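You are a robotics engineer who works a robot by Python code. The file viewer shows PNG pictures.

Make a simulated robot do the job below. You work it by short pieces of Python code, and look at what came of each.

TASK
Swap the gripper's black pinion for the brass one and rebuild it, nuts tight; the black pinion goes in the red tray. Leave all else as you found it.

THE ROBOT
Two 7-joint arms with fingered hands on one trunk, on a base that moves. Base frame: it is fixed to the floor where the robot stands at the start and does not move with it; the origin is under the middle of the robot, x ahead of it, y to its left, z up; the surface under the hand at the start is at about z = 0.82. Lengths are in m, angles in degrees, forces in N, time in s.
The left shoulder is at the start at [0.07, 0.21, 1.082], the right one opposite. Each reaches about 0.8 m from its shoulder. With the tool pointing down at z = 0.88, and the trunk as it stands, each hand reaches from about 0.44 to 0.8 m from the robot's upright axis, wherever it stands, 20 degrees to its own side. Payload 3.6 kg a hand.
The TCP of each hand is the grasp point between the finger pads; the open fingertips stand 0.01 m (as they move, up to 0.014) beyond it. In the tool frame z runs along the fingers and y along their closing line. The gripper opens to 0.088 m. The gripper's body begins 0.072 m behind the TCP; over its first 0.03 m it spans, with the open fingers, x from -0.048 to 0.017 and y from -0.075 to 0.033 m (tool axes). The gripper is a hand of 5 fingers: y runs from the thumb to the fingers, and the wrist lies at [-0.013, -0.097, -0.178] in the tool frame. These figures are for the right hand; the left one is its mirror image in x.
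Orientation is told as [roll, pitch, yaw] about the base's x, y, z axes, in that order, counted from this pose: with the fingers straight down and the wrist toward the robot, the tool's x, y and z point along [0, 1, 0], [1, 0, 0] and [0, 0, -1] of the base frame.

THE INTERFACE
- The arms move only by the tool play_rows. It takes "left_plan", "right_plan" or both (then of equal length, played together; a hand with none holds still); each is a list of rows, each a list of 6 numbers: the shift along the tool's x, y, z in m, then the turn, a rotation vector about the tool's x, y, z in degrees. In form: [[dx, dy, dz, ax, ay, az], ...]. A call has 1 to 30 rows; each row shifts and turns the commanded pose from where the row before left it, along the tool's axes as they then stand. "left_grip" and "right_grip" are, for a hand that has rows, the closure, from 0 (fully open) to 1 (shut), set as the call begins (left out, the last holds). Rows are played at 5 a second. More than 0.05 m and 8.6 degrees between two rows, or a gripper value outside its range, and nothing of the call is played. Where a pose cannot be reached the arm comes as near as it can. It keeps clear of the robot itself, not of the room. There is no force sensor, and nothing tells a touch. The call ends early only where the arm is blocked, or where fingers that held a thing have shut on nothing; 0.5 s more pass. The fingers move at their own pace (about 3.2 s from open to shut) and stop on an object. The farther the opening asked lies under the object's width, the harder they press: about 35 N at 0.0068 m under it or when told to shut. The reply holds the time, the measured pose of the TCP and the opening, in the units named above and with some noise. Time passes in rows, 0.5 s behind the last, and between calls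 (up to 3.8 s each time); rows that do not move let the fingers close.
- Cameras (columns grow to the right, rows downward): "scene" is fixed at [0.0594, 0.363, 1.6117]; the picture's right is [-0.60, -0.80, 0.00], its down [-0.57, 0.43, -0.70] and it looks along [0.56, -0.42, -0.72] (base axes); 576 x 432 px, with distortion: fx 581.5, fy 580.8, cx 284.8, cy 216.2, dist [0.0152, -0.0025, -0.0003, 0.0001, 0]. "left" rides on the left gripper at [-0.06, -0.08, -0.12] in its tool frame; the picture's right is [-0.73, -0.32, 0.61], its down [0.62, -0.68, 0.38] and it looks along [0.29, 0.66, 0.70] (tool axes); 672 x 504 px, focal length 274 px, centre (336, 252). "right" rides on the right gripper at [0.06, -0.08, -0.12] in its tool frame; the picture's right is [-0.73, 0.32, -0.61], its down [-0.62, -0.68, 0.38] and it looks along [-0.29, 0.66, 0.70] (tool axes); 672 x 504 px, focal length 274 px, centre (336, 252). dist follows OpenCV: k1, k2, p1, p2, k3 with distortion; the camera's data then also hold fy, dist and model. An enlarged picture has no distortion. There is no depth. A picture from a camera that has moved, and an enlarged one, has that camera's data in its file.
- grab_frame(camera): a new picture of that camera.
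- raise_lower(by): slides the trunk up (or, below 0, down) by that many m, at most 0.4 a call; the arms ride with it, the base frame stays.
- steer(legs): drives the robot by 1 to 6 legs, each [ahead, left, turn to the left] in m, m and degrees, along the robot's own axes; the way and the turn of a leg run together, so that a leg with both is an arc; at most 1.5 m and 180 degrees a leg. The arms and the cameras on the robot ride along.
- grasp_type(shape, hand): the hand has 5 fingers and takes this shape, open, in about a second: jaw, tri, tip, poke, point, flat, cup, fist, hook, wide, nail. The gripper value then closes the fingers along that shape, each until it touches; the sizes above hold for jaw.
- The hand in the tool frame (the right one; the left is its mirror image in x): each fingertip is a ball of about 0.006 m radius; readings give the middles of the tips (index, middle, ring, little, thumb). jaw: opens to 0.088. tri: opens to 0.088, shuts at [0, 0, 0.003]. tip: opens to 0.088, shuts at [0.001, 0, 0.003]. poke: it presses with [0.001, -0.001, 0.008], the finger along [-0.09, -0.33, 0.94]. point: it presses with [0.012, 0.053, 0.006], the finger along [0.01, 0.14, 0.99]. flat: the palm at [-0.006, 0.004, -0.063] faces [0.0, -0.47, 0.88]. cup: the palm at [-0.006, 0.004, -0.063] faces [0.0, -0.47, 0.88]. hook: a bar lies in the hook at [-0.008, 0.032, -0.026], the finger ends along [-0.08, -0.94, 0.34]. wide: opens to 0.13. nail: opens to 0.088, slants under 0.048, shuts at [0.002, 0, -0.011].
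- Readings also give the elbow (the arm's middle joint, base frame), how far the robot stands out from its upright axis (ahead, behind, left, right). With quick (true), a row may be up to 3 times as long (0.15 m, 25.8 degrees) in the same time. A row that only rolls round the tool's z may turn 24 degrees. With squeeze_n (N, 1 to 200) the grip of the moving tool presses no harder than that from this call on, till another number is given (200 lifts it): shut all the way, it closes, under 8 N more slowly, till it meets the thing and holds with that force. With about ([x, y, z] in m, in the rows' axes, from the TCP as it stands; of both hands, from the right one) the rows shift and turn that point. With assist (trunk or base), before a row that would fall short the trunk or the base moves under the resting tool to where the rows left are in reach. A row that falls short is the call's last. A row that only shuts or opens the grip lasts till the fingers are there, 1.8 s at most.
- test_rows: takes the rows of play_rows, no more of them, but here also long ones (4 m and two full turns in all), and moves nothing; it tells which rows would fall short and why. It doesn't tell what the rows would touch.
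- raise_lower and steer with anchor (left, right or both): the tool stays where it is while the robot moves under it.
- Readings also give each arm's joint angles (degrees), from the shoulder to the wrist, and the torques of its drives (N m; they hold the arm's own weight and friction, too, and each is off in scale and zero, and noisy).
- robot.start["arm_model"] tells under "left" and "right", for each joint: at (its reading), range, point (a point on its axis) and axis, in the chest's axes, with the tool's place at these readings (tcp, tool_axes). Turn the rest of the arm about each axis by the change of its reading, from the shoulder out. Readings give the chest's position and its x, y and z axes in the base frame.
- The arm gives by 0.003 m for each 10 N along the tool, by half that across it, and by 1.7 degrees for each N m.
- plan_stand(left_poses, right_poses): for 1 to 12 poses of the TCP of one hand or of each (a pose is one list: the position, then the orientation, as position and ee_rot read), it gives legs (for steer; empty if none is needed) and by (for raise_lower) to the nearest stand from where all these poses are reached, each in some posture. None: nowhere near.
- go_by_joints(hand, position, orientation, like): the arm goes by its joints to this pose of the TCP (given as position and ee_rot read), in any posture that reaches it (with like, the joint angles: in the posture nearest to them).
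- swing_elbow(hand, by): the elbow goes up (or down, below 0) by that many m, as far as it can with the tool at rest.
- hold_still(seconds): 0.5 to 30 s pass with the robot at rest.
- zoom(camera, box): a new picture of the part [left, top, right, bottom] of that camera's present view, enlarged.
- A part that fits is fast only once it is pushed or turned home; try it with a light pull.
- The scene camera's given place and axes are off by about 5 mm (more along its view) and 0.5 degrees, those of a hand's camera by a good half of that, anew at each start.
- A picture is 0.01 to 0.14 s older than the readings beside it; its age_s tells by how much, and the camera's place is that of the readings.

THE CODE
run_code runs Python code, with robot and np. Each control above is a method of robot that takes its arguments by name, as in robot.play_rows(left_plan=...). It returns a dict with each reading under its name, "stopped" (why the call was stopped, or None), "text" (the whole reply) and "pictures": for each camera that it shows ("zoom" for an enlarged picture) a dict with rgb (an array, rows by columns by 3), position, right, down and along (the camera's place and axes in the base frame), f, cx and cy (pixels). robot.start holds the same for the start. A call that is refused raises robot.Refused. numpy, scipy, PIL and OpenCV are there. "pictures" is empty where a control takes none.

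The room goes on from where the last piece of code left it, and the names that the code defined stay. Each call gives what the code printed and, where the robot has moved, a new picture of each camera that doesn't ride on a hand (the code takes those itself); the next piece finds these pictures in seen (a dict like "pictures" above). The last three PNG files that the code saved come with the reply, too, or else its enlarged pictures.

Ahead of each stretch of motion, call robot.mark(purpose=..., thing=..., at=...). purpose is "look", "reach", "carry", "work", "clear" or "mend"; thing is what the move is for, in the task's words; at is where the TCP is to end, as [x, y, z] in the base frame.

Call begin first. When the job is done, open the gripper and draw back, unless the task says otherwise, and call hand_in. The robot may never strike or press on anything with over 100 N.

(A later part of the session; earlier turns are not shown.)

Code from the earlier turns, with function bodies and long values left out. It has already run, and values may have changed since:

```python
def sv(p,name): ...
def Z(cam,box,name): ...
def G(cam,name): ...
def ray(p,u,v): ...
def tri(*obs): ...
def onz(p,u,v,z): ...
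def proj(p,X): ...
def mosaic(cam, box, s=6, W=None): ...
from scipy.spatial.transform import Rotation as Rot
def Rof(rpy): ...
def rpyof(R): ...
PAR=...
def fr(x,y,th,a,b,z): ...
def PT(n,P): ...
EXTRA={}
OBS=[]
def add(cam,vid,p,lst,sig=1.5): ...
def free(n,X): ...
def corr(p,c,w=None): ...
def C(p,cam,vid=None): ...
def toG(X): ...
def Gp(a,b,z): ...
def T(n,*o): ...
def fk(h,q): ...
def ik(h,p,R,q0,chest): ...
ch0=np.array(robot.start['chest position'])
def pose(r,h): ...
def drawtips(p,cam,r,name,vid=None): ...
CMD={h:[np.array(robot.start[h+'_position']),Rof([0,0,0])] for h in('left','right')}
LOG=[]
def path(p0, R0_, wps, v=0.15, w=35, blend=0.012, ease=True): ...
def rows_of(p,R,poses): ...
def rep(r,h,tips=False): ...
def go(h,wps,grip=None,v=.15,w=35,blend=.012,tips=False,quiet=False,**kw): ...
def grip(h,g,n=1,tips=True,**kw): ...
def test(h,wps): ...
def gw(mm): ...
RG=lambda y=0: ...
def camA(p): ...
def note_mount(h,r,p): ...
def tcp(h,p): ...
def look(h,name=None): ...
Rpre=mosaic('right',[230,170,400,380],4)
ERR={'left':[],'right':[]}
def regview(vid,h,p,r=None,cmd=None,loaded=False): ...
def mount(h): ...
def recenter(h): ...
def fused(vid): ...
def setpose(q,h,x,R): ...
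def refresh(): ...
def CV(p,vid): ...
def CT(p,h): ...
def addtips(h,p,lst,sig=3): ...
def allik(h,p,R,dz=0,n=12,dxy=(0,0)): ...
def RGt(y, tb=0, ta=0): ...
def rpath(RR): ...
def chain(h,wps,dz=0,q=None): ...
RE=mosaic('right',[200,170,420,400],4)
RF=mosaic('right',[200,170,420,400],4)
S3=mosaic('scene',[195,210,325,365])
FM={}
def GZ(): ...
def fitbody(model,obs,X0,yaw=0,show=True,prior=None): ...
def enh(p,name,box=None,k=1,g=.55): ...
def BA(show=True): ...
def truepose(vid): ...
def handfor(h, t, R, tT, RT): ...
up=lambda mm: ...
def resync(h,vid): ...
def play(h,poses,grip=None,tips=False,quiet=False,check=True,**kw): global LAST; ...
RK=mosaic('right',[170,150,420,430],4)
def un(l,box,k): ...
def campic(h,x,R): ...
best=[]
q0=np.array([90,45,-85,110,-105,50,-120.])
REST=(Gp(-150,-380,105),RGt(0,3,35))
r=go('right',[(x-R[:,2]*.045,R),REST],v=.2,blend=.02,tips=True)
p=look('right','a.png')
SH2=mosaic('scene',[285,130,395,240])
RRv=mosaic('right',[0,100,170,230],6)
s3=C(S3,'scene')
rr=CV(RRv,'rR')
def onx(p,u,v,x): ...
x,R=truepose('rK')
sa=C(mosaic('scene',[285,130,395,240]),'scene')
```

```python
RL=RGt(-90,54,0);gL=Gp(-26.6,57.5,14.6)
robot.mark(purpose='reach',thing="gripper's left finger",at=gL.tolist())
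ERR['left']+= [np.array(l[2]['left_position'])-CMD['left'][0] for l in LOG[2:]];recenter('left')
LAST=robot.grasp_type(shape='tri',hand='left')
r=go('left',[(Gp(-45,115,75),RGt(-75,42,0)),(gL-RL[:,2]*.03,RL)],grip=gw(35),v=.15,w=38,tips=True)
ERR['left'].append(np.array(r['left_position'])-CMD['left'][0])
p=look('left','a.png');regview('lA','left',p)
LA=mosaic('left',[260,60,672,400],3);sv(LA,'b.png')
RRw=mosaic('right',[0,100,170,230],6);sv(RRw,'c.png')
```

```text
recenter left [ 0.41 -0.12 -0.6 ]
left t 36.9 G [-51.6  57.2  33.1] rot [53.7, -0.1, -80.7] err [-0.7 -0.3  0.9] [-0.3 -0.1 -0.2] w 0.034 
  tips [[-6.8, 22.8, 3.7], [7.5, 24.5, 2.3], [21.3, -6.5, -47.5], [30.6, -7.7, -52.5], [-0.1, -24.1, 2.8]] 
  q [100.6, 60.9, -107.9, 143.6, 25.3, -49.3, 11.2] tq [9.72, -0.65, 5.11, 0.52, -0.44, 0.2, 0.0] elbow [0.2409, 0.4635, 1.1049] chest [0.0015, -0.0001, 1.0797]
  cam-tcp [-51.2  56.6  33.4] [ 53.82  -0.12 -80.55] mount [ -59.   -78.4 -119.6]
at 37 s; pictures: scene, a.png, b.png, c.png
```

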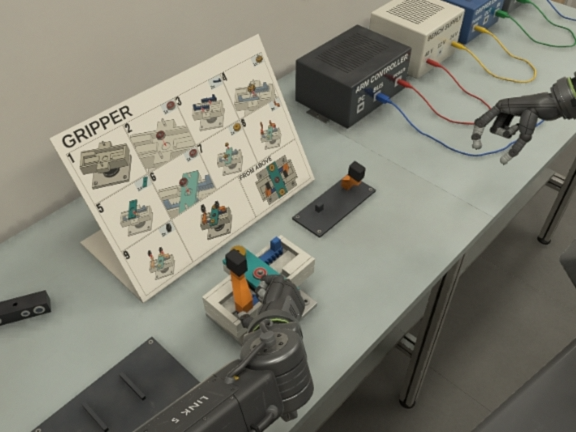

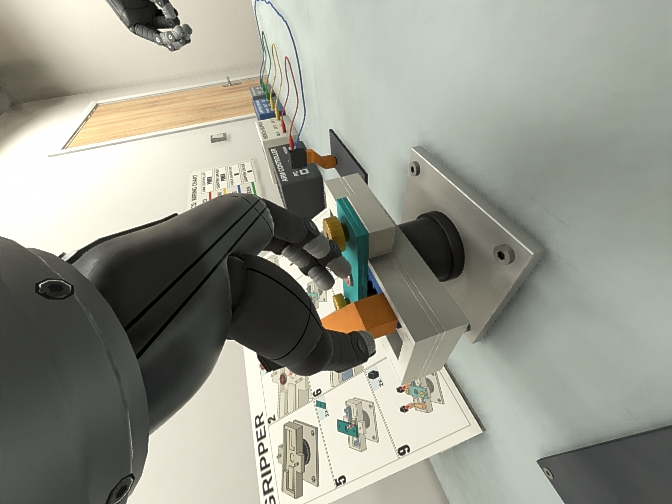

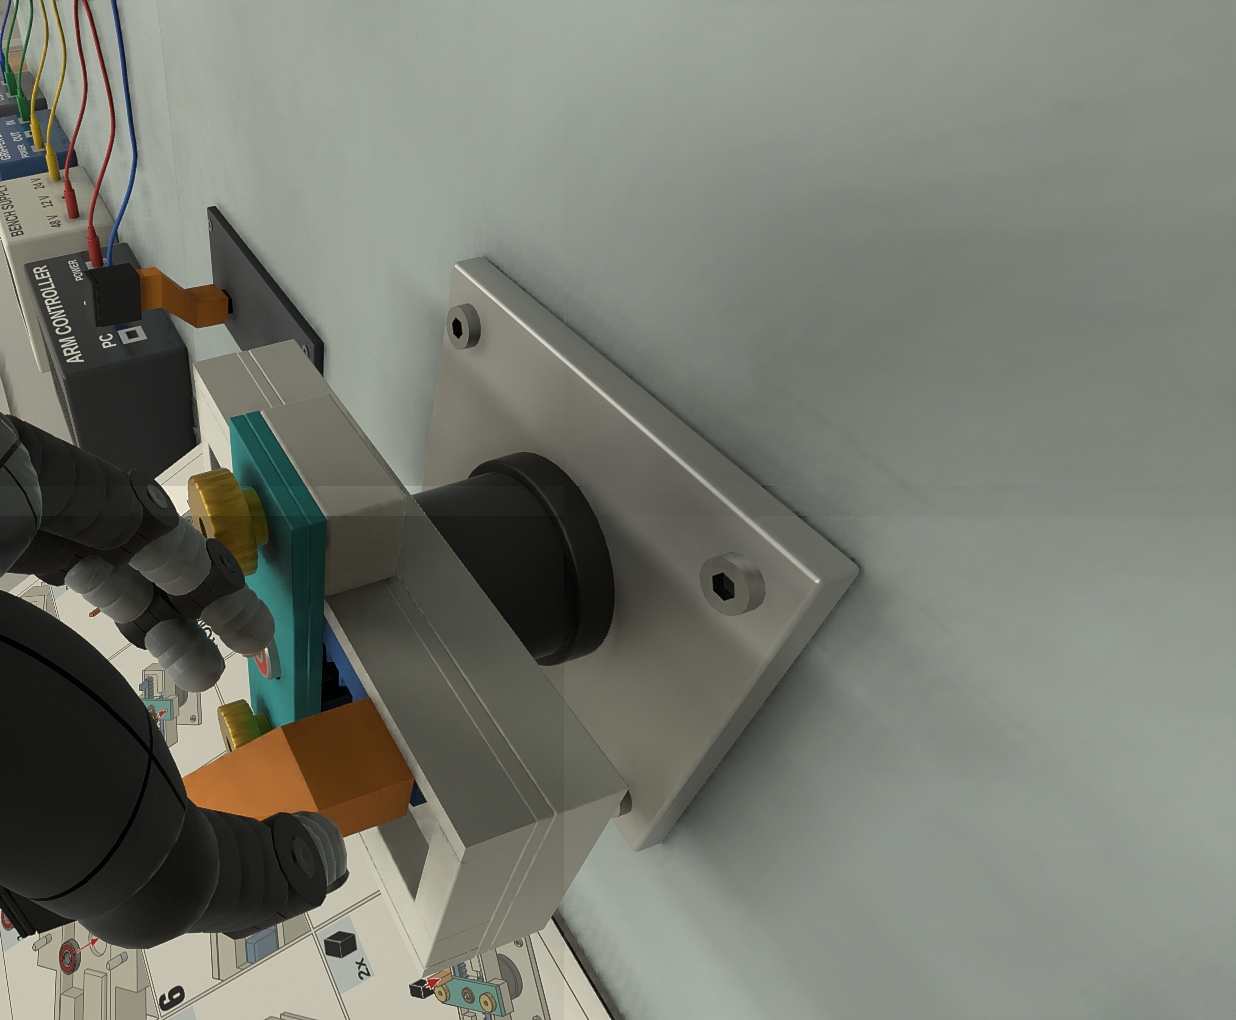

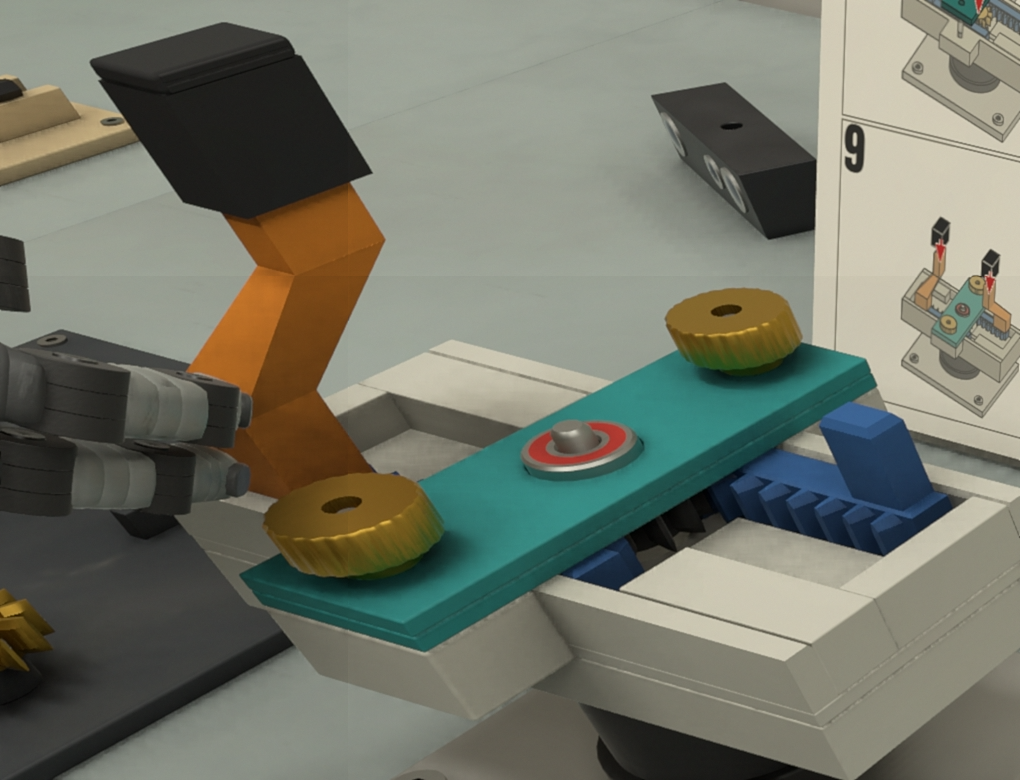

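```python
add('left','lA',LA,[(('body',-1,1),466,849),(('body',1,1),423,975),(('body',-1,-1),195,362),(('cover',-1,1),294,527),(('cover',-1,-1),231,418),(('screw',-1,1),724,586),(('screw',-1,-1),457,327)],1.3)
addtips('left',LA,[([-.0068,.0232,.0035],246,628),([.0072,.024,.003],195,663)],2.5)
BA()
d=truepose('lA')[0]-CMD['left'][0];print((GZ().T@d*1000).round(1))
r=go('left',[(Gp(-26.6,56.8,14.6)-d,RL)],v=.05,quiet=True)
r=play('left',[(Gp(-26.6,55.7,14.6)-d,RL)]*6,grip=1,squeeze_n=24,tips=True)
p=look('left');regview('lB','left',p,loaded=True)
LB=mosaic('left',[260,190,440,380],5);sv(LB,'b.png')
RRw=mosaic('right',[0,100,170,230],6);sv(RRw,'c.png')
```

```text
cx=0.5215±0.0006, cy=0.0628±0.0004, th=9.4866±0.0903, ba=0.0371±0.0001, bb=0.0850±0.0002, zb=0.9069±0.0006, ca=0.0617±0.0001, cb=0.0209±0.0001, zc=0.9147±0.0006, sa=0.0462±0.0002, sb=0.0561±0.0002, zs=0.8318±0.0007, na=0.0482±0.0001, zn=0.9292±0.0006, zsh=0.9225±0.0006, lx=0.4777±0.0008, ly=0.3194±0.0007, lth=9.4578±0.1241, la=0.0816±0.0002, lb=0.0966±0.0003, zp=0.8268±0.0006, rx=0.6337±0.0006, ry=-0.1916±0.0004, rth=9.4516±0.1129, ra=0.0269±0.0001, rb=0.0768±0.0002, brass.x=0.4401±0.0008, brass.y=0.2443±0.0006, brass.z=0.8619±0.0015, pga=0.0098±0.0001, pgb=0.0424±0.0001, pha=0.0048±0.0001, phb=0.0068±0.0001, pgo=-0.0077±0.0001
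scene [-4.4 -1.9 -3.1] [-0.26  0.26  0.19]
left [ 0.6 -1.4  2. ] [-0.31 -0.21 -0.13]
right [-2.5  0.9 -3.2] [-0.22 -0.08  0.13]
rms 20.83563004414962
rA ('cover', 1, -1) [0.3 5.1]
rA ('ls', 1, -1) [-1.6 -1.1]
rE ('cover', -1, -1) [-3.3 -0.7]
righttool ('T', (-0.0066, 0.0239, 0.003), 0) [-6.9  2. ]
rR ('cover', -1, -1) [-4.1 -0.6]
rR ('ls', 1, -1) [470.1 122.7]
l0 true-fused [ 0.  -0.3 -0.3] [-0.01  0.03 -0.01]
lA true-fused [-0.2  0.4 -0.7] [-0.03  0.    0.03]
r0 true-fused [ 0.7  0.2 -0.4] [ 0.02 -0.04  0.01]
rA true-fused [ 0.  -0.1 -0.1] [0.12 0.   0.08]
rB true-fused [-0.6  0.5 -0.4] [0.02 0.05 0.02]
rE true-fused [ 0.3 -0.7 -0.4] [-0.14  0.03  0.02]
rH true-fused [0.  0.7 0.9] [ 0.08 -0.03  0.  ]
rI true-fused [ 0.3 -0.4  0.2] [-0.01 -0.02 -0.01]
rJ true-fused [-0.1  0.4 -0.1] [ 0.04  0.01 -0.01]
rK true-fused [0.3 0.  0.2] [ 0.01 -0.02 -0.  ]
rR true-fused [-0.8 -0.7  0.6] [-0.13  0.08 -0.09]
[-0.4  0.1 -0.3]
left t 39.8 G [-27.4  54.3  18.3] rot [54.0, -0.4, -80.6] err [-1.2 -1.3  3.4] [ 0.  -0.4 -0.1] w 0.0094 
  tips [[-11.0, 5.4, 3.8], [7.1, 6.4, 2.2], [21.3, -6.1, -48.5], [29.7, -6.8, -53.1], [-1.2, -20.6, 3.1]] 
  q [99.3, 59.3, -109.7, 138.3, 22.1, -45.2, 12.0] tq [4.97, -1.18, 1.47, 0.93, 1.01, -0.29, 0.11] elbow [0.2486, 0.461, 1.0987] chest [0.002, -0.0009, 1.0805]
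  cam-tcp [-27.5  54.3  19. ] [ 54.08  -0.35 -80.6 ] mount [ -58.6  -79.4 -120.3]
at 40 s; pictures: scene, b.png, c.png
```

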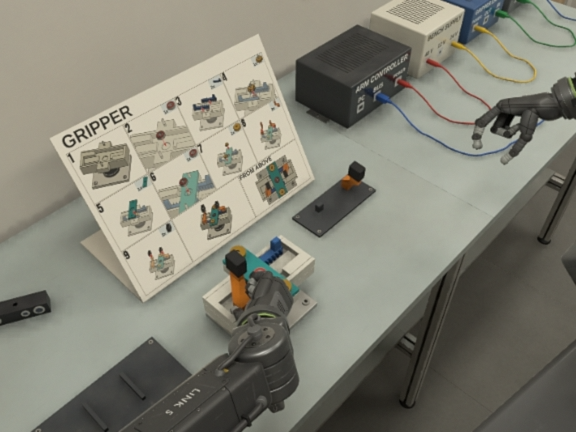

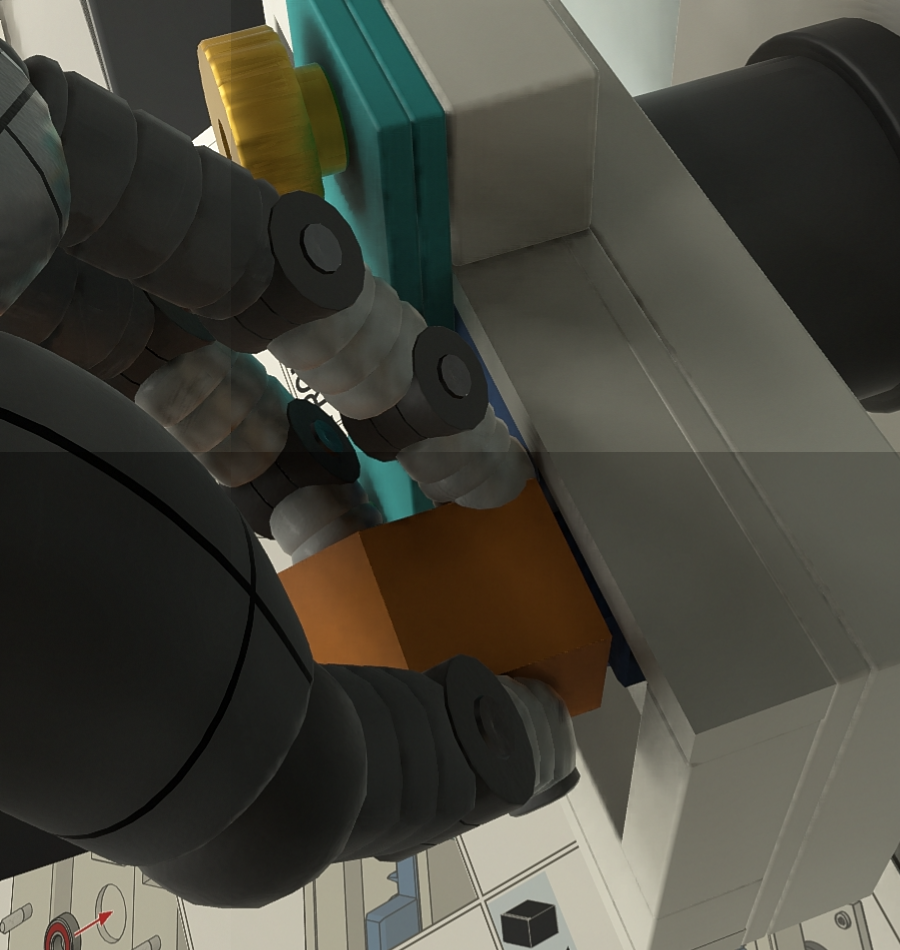

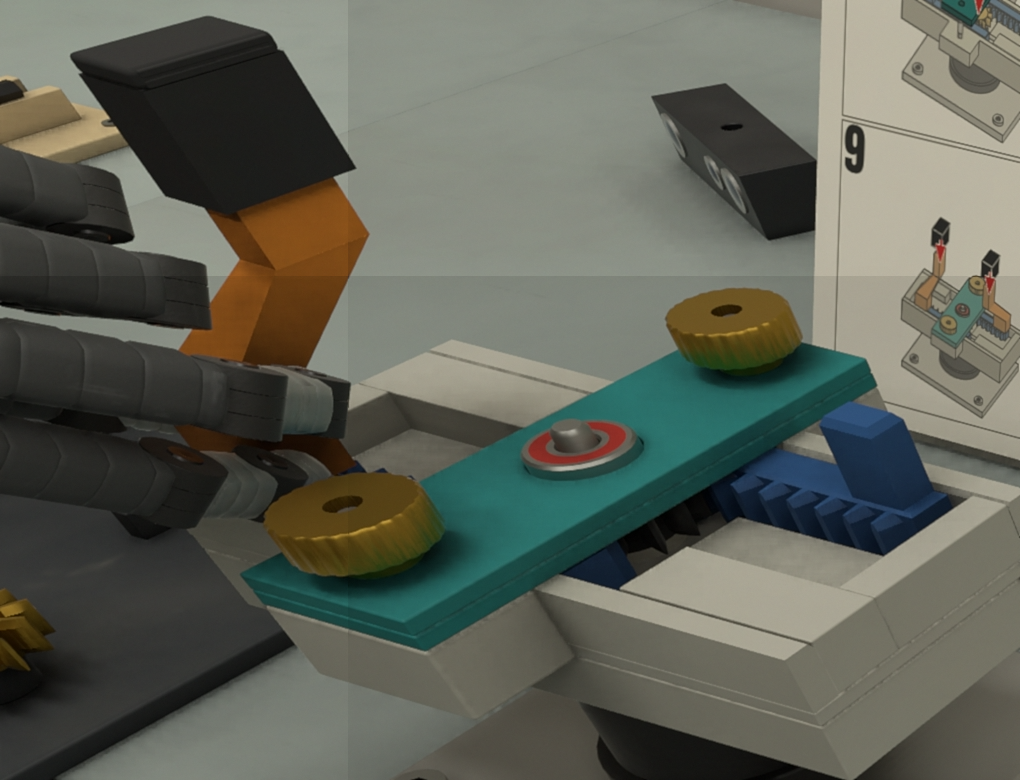

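```python
OBS[:]=[o if not(o[1]=='rR' and o[3]==('ls',1,-1)) else (o[0],o[1],o[2],('ls',1,1),*o[4:]) for o in OBS]
robot.mark(purpose='work',thing="gripper's left finger",at=Gp(-26,55.7,40).tolist())
r=go('left',[(CMD['left'][0]+up(10)+GZ()@[.0005,0,0],RL)],v=.02,tips=True,squeeze_n=20)
p=look('left');regview('lC','left',p,loaded=True)
LB=mosaic('left',[260,190,440,380],5);sv(LB,'b.png')
RRw=mosaic('right',[0,80,170,210],6);sv(RRw,'c.png');BA(False)
```

```text
left t 41.3 G [-27.2  55.4  25.8] rot [53.8, -0.1, -80.6] err [-1.5 -0.2  0.9] [-0.2 -0.1 -0.1] w 0.0093 
  tips [[-7.0, 7.7, 5.0], [6.6, 8.2, 2.4], [20.6, -4.0, -55.2], [30.7, -5.5, -59.6], [-1.7, -20.6, 2.5]] 
  q [101.0, 59.6, -109.6, 138.5, 25.0, -45.1, 10.6] tq [10.31, -0.95, 5.59, -0.02, -0.6, 0.26, 0.0] elbow [0.2465, 0.4612, 1.1047] chest [0.0017, -0.0009, 1.0806]
  cam-tcp [-27.2  55.5  25.9] [ 53.77  -0.14 -80.65] mount [ -58.7  -79.7 -119.9]
at 41 s; pictures: scene, b.png, c.png
```

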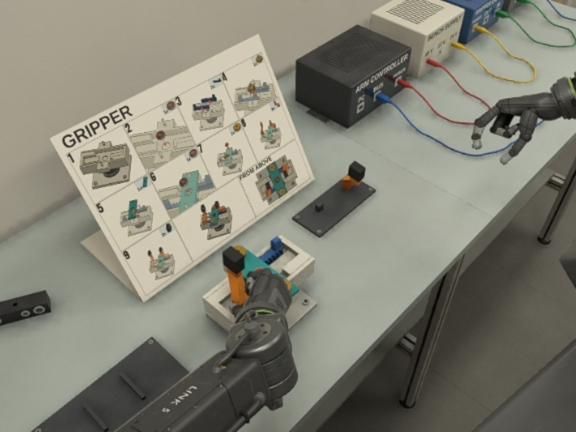

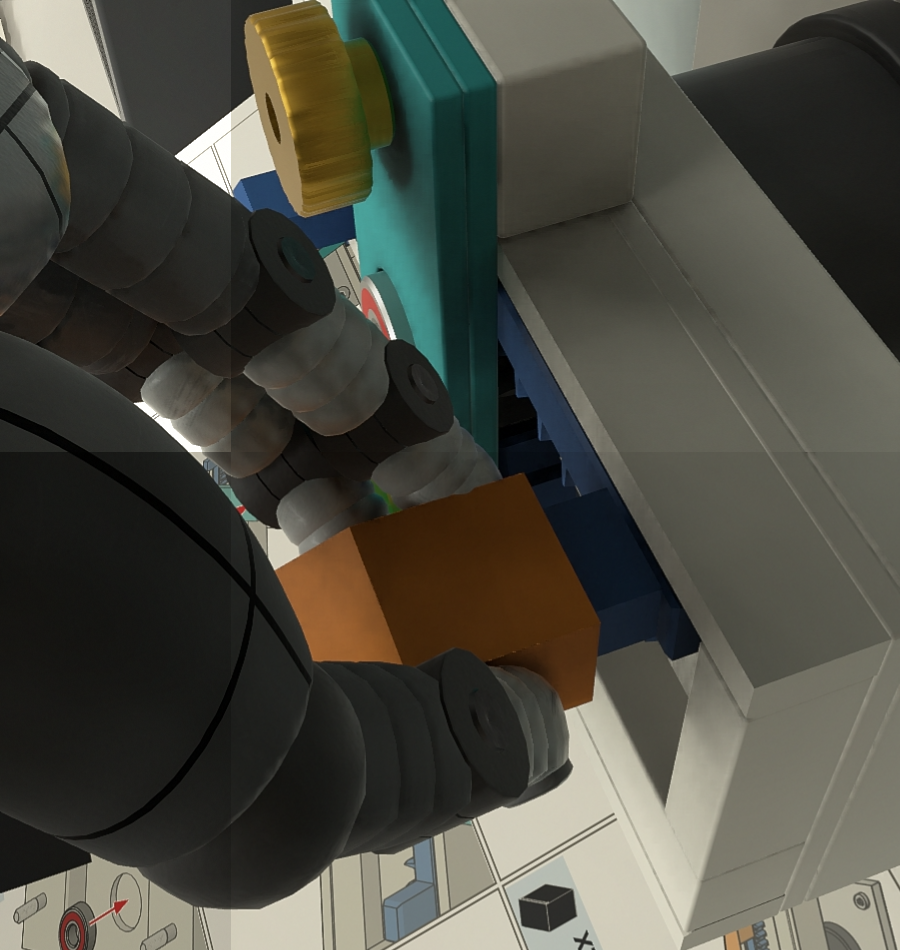

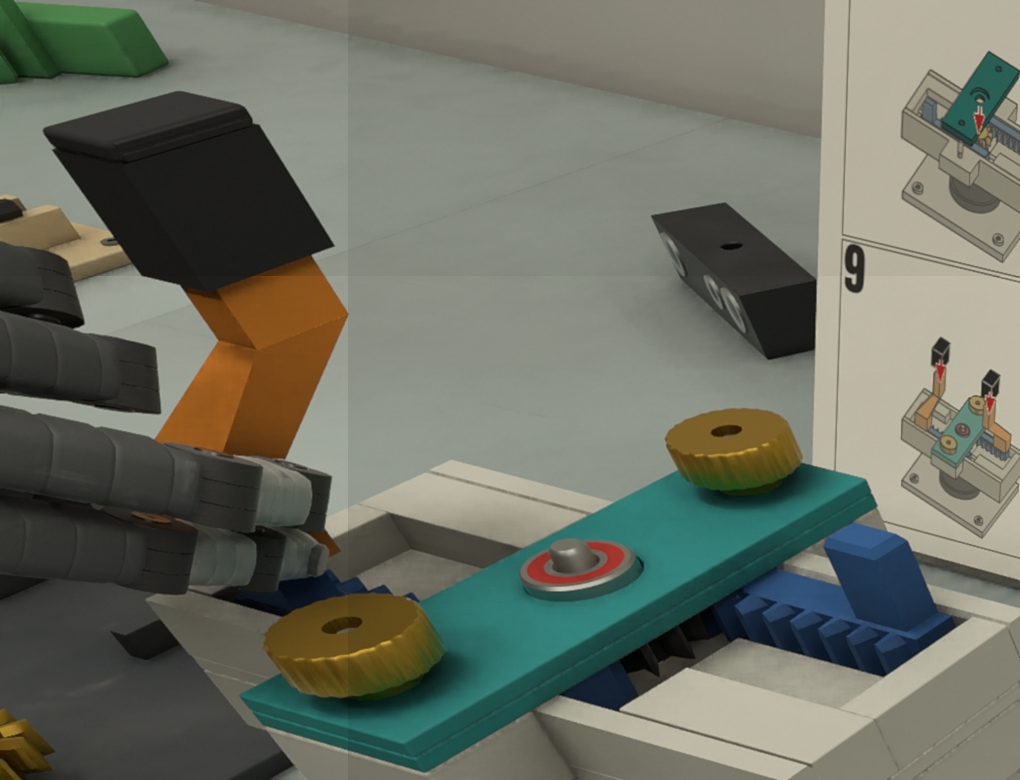

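```python
PEG={k:EXTRA['pg'](PAR,k,(0,0)) for k in(1,-1)};print(toG(PEG[1]))
pk=PEG[1]+GZ()@np.array([-.0026,-.006,.0145])
r=go('left',[(CMD['left'][0]+up(16),RL)],v=.035,squeeze_n=15,quiet=True)
robot.mark(purpose='carry',thing="gripper's left finger",at=(pk+up(4)).tolist())
r=go('left',[(Gp(-15,30,56),RL),(Gp(40,-130,55),RL),(Gp(72,-228,25),RL),(pk+up(24),RL)],v=.15,blend=.02,tips=True)
ERR['left'].append(np.array(r['left_position'])-CMD['left'][0])
p=look('left','a.png');regview('lD','left',p)
LD=mosaic('left',[200,170,440,390],5);sv(LD,'b.png')
RRx=mosaic('right',[225,160,345,280],6);sv(RRx,'c.png')
```

```text
[  79.6 -234.8  -82.8]
left t 46.1 G [  75.6 -241.5  -43.9] rot [53.8, -0.1, -80.6] err [-1.4 -0.7  0.4] [-0.2 -0.1 -0.1] w 0.0092 
  tips [[-6.6, 9.7, 3.4], [8.1, 8.9, 3.2], [20.6, -4.0, -55.2], [30.7, -5.5, -59.6], [-1.1, -18.4, 2.1]] 
  q [85.0, -1.2, -102.7, 71.7, 26.8, -39.7, 10.9] tq [15.48, -0.11, 6.03, -0.24, -0.52, 0.23, -0.01] elbow [0.3759, 0.1741, 1.0501] chest [0.002, -0.0015, 1.081]
  cam-tcp [  76.1 -241.1  -43.7] [ 53.73  -0.16 -80.59] mount [ -58.2  -79.9 -119.7]
at 46 s; pictures: scene, a.png, b.png, c.png
```

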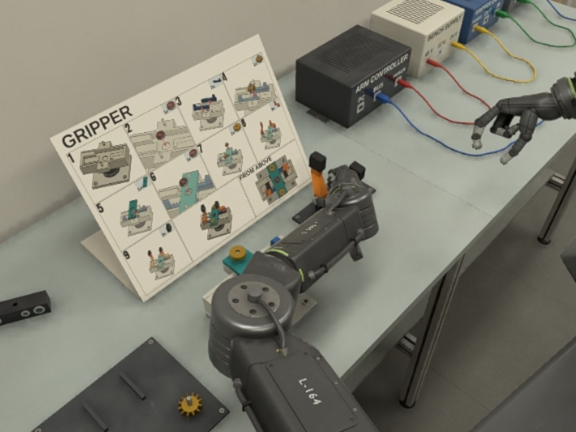

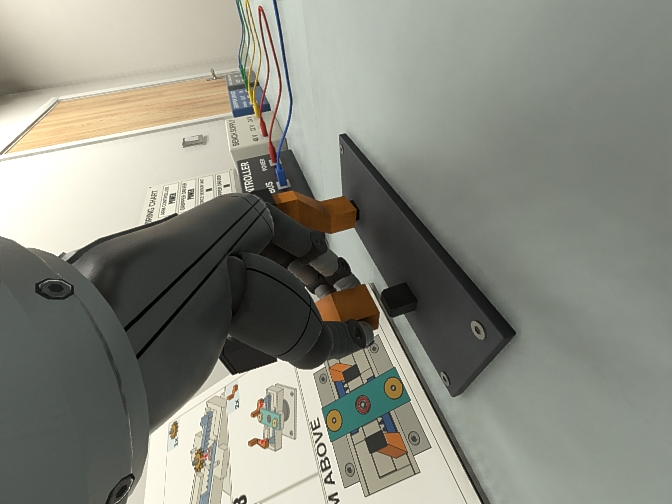

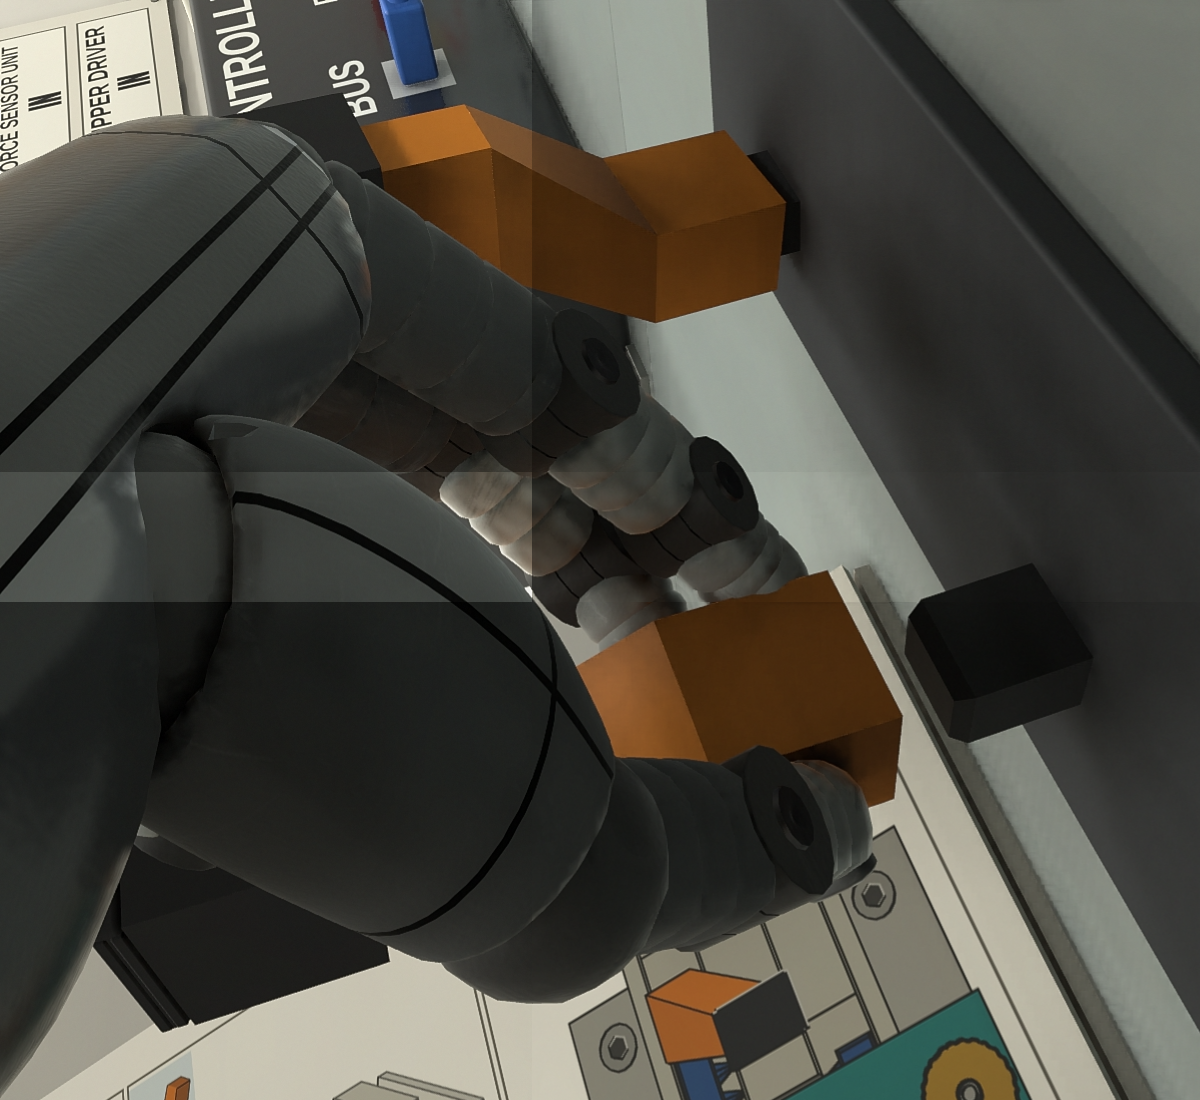

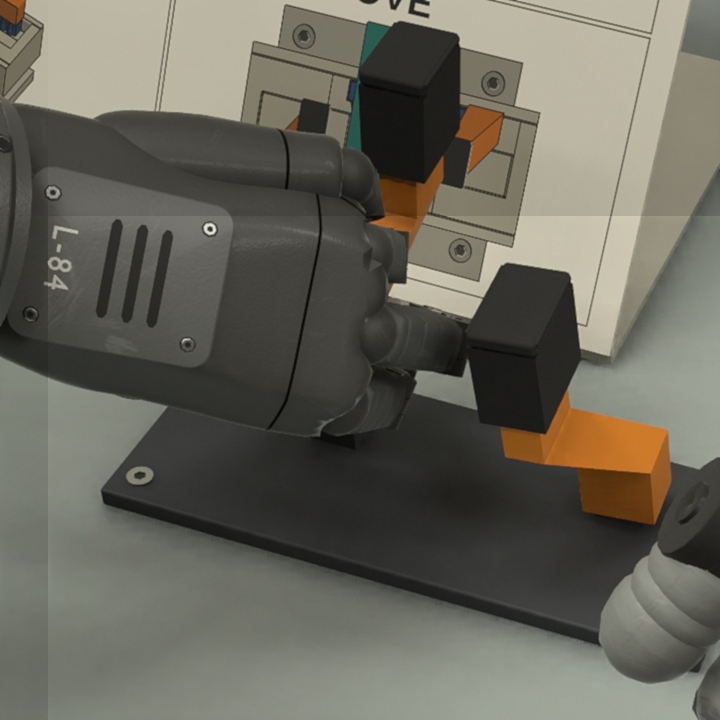

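```python
SH3=mosaic('scene',[275,140,371,235]);enh(SH3,'a.png',[120,40,420,520],2)
LD2=mosaic('left',[320,120,530,400],4);enh(LD2,'b.png');enh(LD,'c.png',[560,500,1160,900],2)
```

```text
at 46 s; pictures: a.png, b.png, c.png
```

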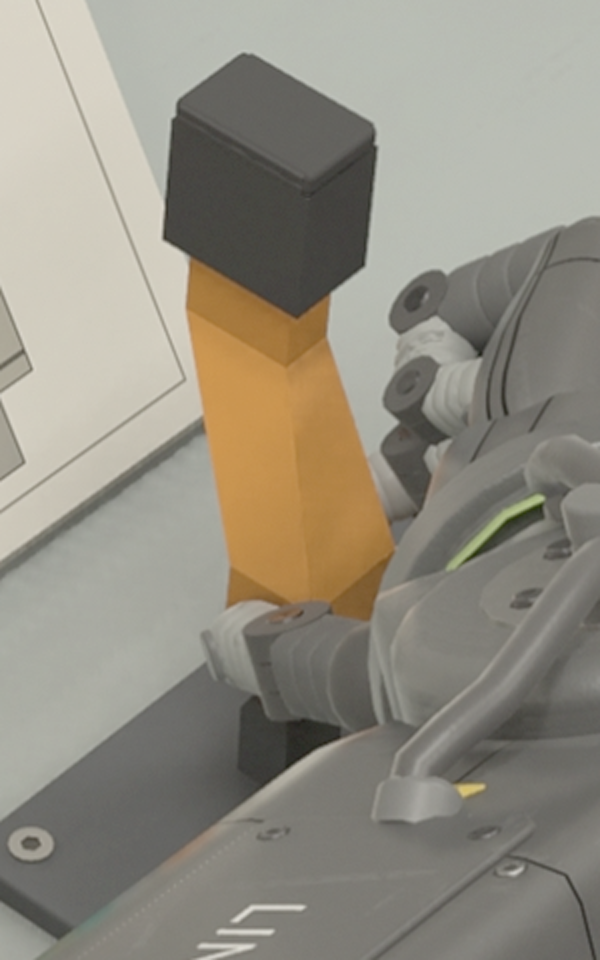

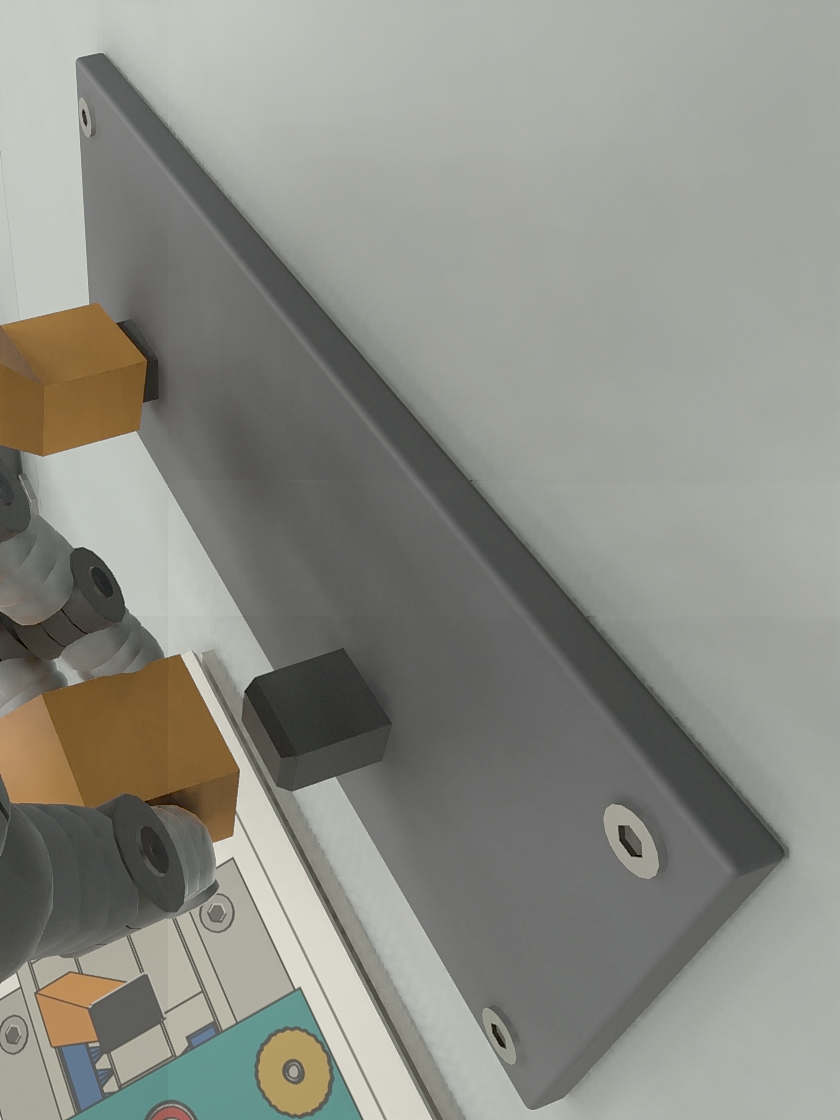

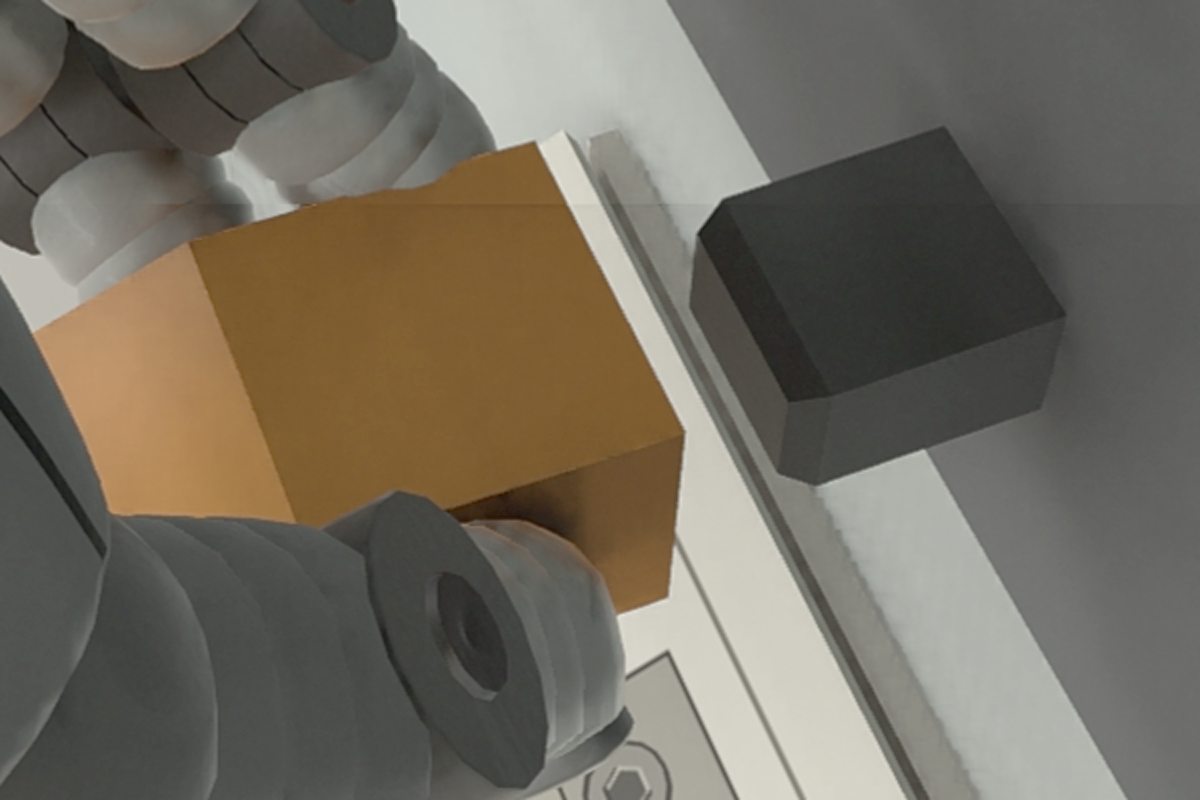

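```python
add('left','lD',LD2,[(('rs',-1,-1),85,118),(('rs',-1,1),631,842),(('rs',1,1),499,1035)],1.2)
add('left','lD',LD,un([(('pg',1,(-1,-1)),944,127),(('pg',1,(-1,1)),1066,315),(('pg',1,(1,1)),1040,409)],[560,500],2))
add('right','rR',RRx,[(('rs',-1,1),139,475),(('pg',1,(-1,-1)),353,449)],2)
BA(False);PEG={k:EXTRA['pg'](PAR,k,(0,0)) for k in(1,-1)}
ld=CV(LD,'lD')
tF,RF_=fitbody(FM,[(ld,un([('sbfi',535,141),('sbfo',685,432),('sbno',669,596),('stfi',190,241)],[560,500],2)+[('pbno',389,961),('psno',189,1024)]),
 (C(SH3,'scene'),un([('pbno',163,238),('pbfo',296,319),('pbfi',364,265),('nbno',187,310),('nbfo',287,368),('nbfi',327,337),('stno',230,569),('stfi',394,549)],[120,40],2)),
 (CV(RRx,'rR'),[('pbfi',424,184),('pbfo',365,173),('nbfi',416,218)])],Gp(80,-235,-58),yaw=180)
print(toG(PEG[1]),toG(truepose('lD')[0]),toG(CMD['left'][0]))
tR,RRf=fitbody(FM,[(ld,[('sbno',725,130),('sbni',786,204),('sbfi',777,290),('stni',657,235),('stfi',656,322),('stno',604,158),('nbni',492,148),('nbno',465,105)]),(CV(RRx,'rR'),[('sbno',653,524),('sbni',584,511),('stno',651,474),('stfo',668,431),('nbno',546,464),('nbni',506,456),('pbno',543,434)])],Gp(80,-320,-79))
```

```text
pose [  79.6 -236.6  -59.7] rot [ 0.7 -2.3  3. ] res [2, 1, 2, 0, 0, 0, -3, 1, -2, 0, 1, 0, 0, 2, 1, 2, 0, 1, -1, 0, 0, 1, 0, 0, 1, -2, 1, -2, 2, -2, -2, -5, 3, 1]
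[  79.5 -234.7  -82.8] [  75.5 -240.3  -44.3] [  76.9 -240.8  -44.3]
pose [  79.8 -319.9  -78. ] rot [-5.5 -5.9  0. ] res [3, -1, 2, -1, 2, -2, -2, 2, -3, 0, -2, 0, 1, 0, 1, -1, 1, 0, -1, -1, 0, -3, 0, -2, -1, -1, 0, 0, 5, 0]
at 46 s; pictures: none, as the robot has not moved
```

```python
R180=Rot.from_euler('z',180,degrees=True).as_matrix()
pp,Rp=handfor('left',tF,RF_,PEG[1],GZ()@R180)
r=go('left',[(pp+up(18),Rp),(pp+up(5),Rp)],v=.02,w=10,blend=.001,tips=True)
p=look('left');regview('lE','left',p,loaded=True)
LE=mosaic('left',[260,190,440,380],5);sv(LE,'b.png');PARKL=(CMD['left'][0].copy(),CMD['left'][1].copy())
```

```text
left t 47.9 G [  76.3 -238.4  -62. ] rot [51.8, -0.7, -83.5] err [-0.8  0.2  0.2] [0.1 0.  0. ] w 0.0102 
  tips [[-7.7, 8.4, 3.8], [7.5, 8.7, 4.2], [20.6, -4.0, -55.2], [30.7, -5.5, -59.6], [0.2, -18.9, 2.8]] 
  q [83.5, -0.1, -103.2, 70.5, 28.6, -34.6, 8.6] tq [15.35, -0.03, 5.92, 0.11, -0.4, 0.05, 0.05] elbow [0.3751, 0.1832, 1.0378] chest [0.002, -0.0017, 1.081]
  cam-tcp [  76.8 -237.8  -62.1] [ 51.66  -0.77 -83.48] mount [ -58.2  -80.4 -119.6]
at 48 s; pictures: scene, b.png
```

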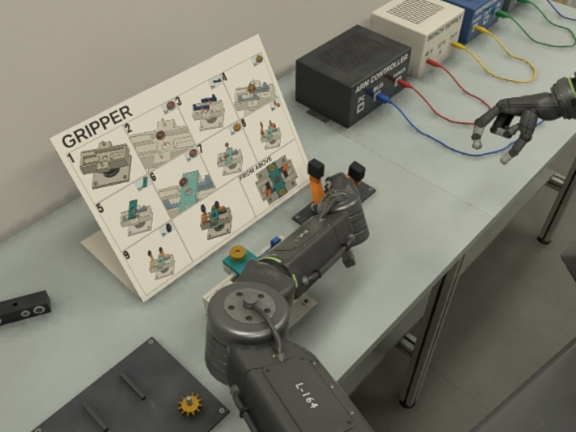

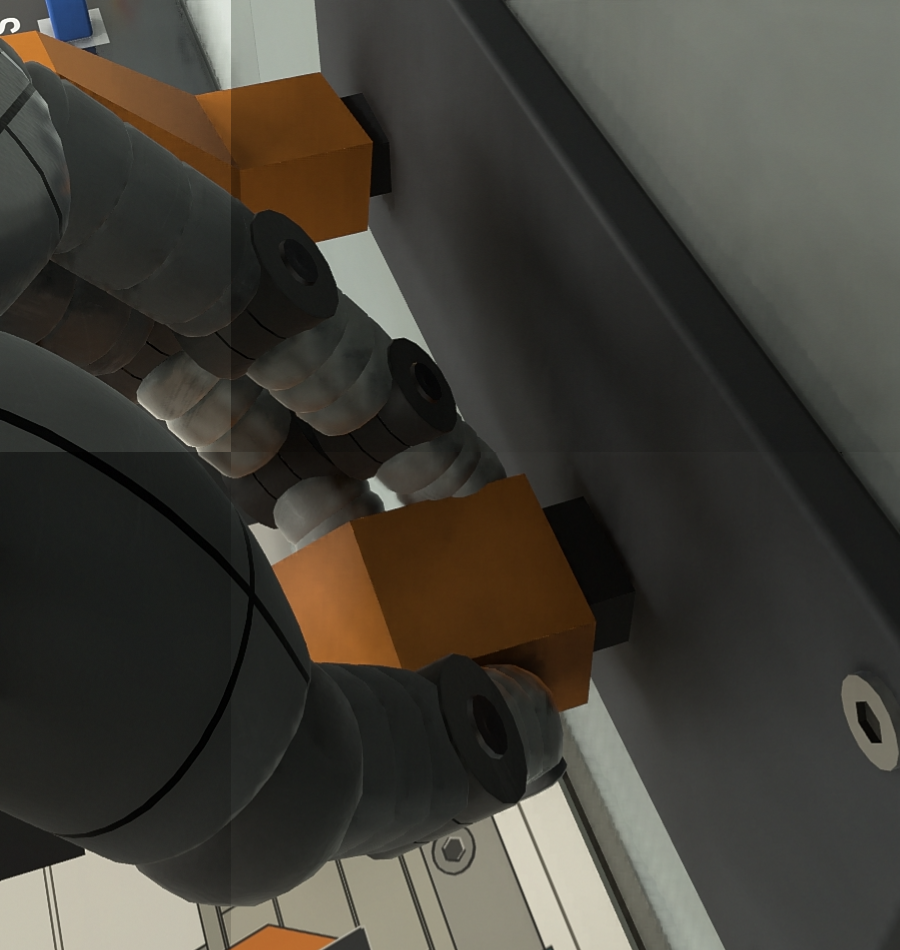

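```python
x,R=CMD['left']
r=go('left',[(x-up(4),R)],v=.02,quiet=True);PARKL=(CMD['left'][0].copy(),CMD['left'][1].copy())
robot.mark(purpose='clear',thing="gripper's left finger",at=(x-R[:,2]*.035).tolist())
r=grip('left',gw(36),5,tips=False)
CO=np.array([0,-.003,0])
def nutpose(c,yaw):
    R=Rof([0,0,yaw]);return c-R@CO,R
x,R=CMD['left']
for nm,c in(('near',Gp(-48.2,0,20.7)),('far',Gp(48.2,0,20.7))):
  for y0,y1 in((-135,90),(-120,75),(-110,70),(-100,60)):
    w=[(x-R[:,2]*.035,R),(Gp(20,-190,40),RGt(-95,40,0)),nutpose(c+up(30),y0),nutpose(c,y0)]+[nutpose(c,y) for y in np.linspace(y0,y1,8)[1:]]+[nutpose(c+up(12),y) for y in np.linspace(y1,y0,8)]
    print(nm,y0,y1,robot.test_rows(left_plan=rows_of(x,R,w))['text'].split('\n')[0][:170])
```

```text
left t 50.8 G [  74.8 -238.3  -65.9] rot [51.9, -0.7, -83.5] err [-2.3  0.3  0.3] [0.2 0.  0. ] w 0.0367 
near -135 90 every row is in reach
near -120 75 every row is in reach
near -110 70 every row is in reach
near -100 60 every row is in reach
far -135 90 left hand would fall short: row 3, 4, 5, 11, 12, 13, 19 (row 3: joint 5, 6 at its end (1 is at the shoulder); short by 0.024 m and 8.0 degrees; no clear posture reaches t
far -120 75 every row is in reach
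far -110 70 every row is in reach
far -100 60 every row is in reach
at 51 s; pictures: scene
```

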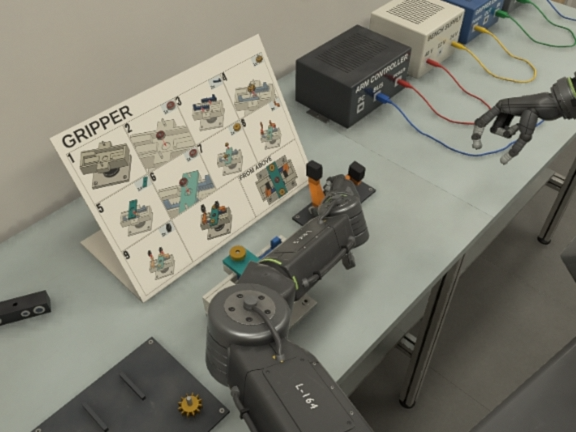

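```python
ERR['left']=[np.array(l[2]['left_position'])-l[1][0] for l in LOG if l[0]=='left'];ERR['left'].pop(2);recenter('left')
NUT={'near':Gp(-48.2,0,20.7),'far':Gp(48.2,0,20.7)}
robot.mark(purpose='reach',thing='near nut',at=NUT['near'].tolist())
x,R=CMD['left']
r=go('left',[(x-R[:,2]*.035,R),(Gp(35,-225,20),R),(Gp(-10,-120,65),RGt(-105,28,0)),nutpose(NUT['near']+up(30),-115),nutpose(NUT['near']+up(16),-115)],grip=gw(40),v=.18,w=38,blend=.015,tips=True)
ERR['left'].append(np.array(r['left_position'])-CMD['left'][0])
p=look('left','a.png');regview('lF','left',p)
LF=mosaic('left',[260,170,500,440],4);sv(LF,'b.png')
RRw=mosaic('right',[0,100,170,230],6);sv(RRw,'c.png')
```

```text
recenter left [-1.17 -0.46  0.56]
left t 54.0 G [-49.4  -1.9  35.5] rot [-0.1, -0.1, -115.1] err [ 0.5  0.6 -1.2] [-0.1 -0.1 -0.1] w 0.0388 
  tips [[-6.8, 26.3, 4.6], [8.3, 27.0, 3.0], [21.3, -5.6, -45.6], [30.3, -7.1, -52.0], [-0.1, -26.7, 2.7]] 
  q [96.4, 34.7, -91.5, 91.0, 127.8, -73.5, -63.1] tq [14.14, -0.8, 5.91, -0.66, 0.56, 0.17, 0.07] elbow [0.3363, 0.3601, 1.1108] chest [0.003, -0.0014, 1.081]
  cam-tcp [-49.2  -2.6  36.1] [-1.0000e-01 -4.0000e-02 -1.1502e+02] mount [ -58.   -78.9 -120.6]
at 54 s; pictures: scene, a.png, b.png, c.png
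```

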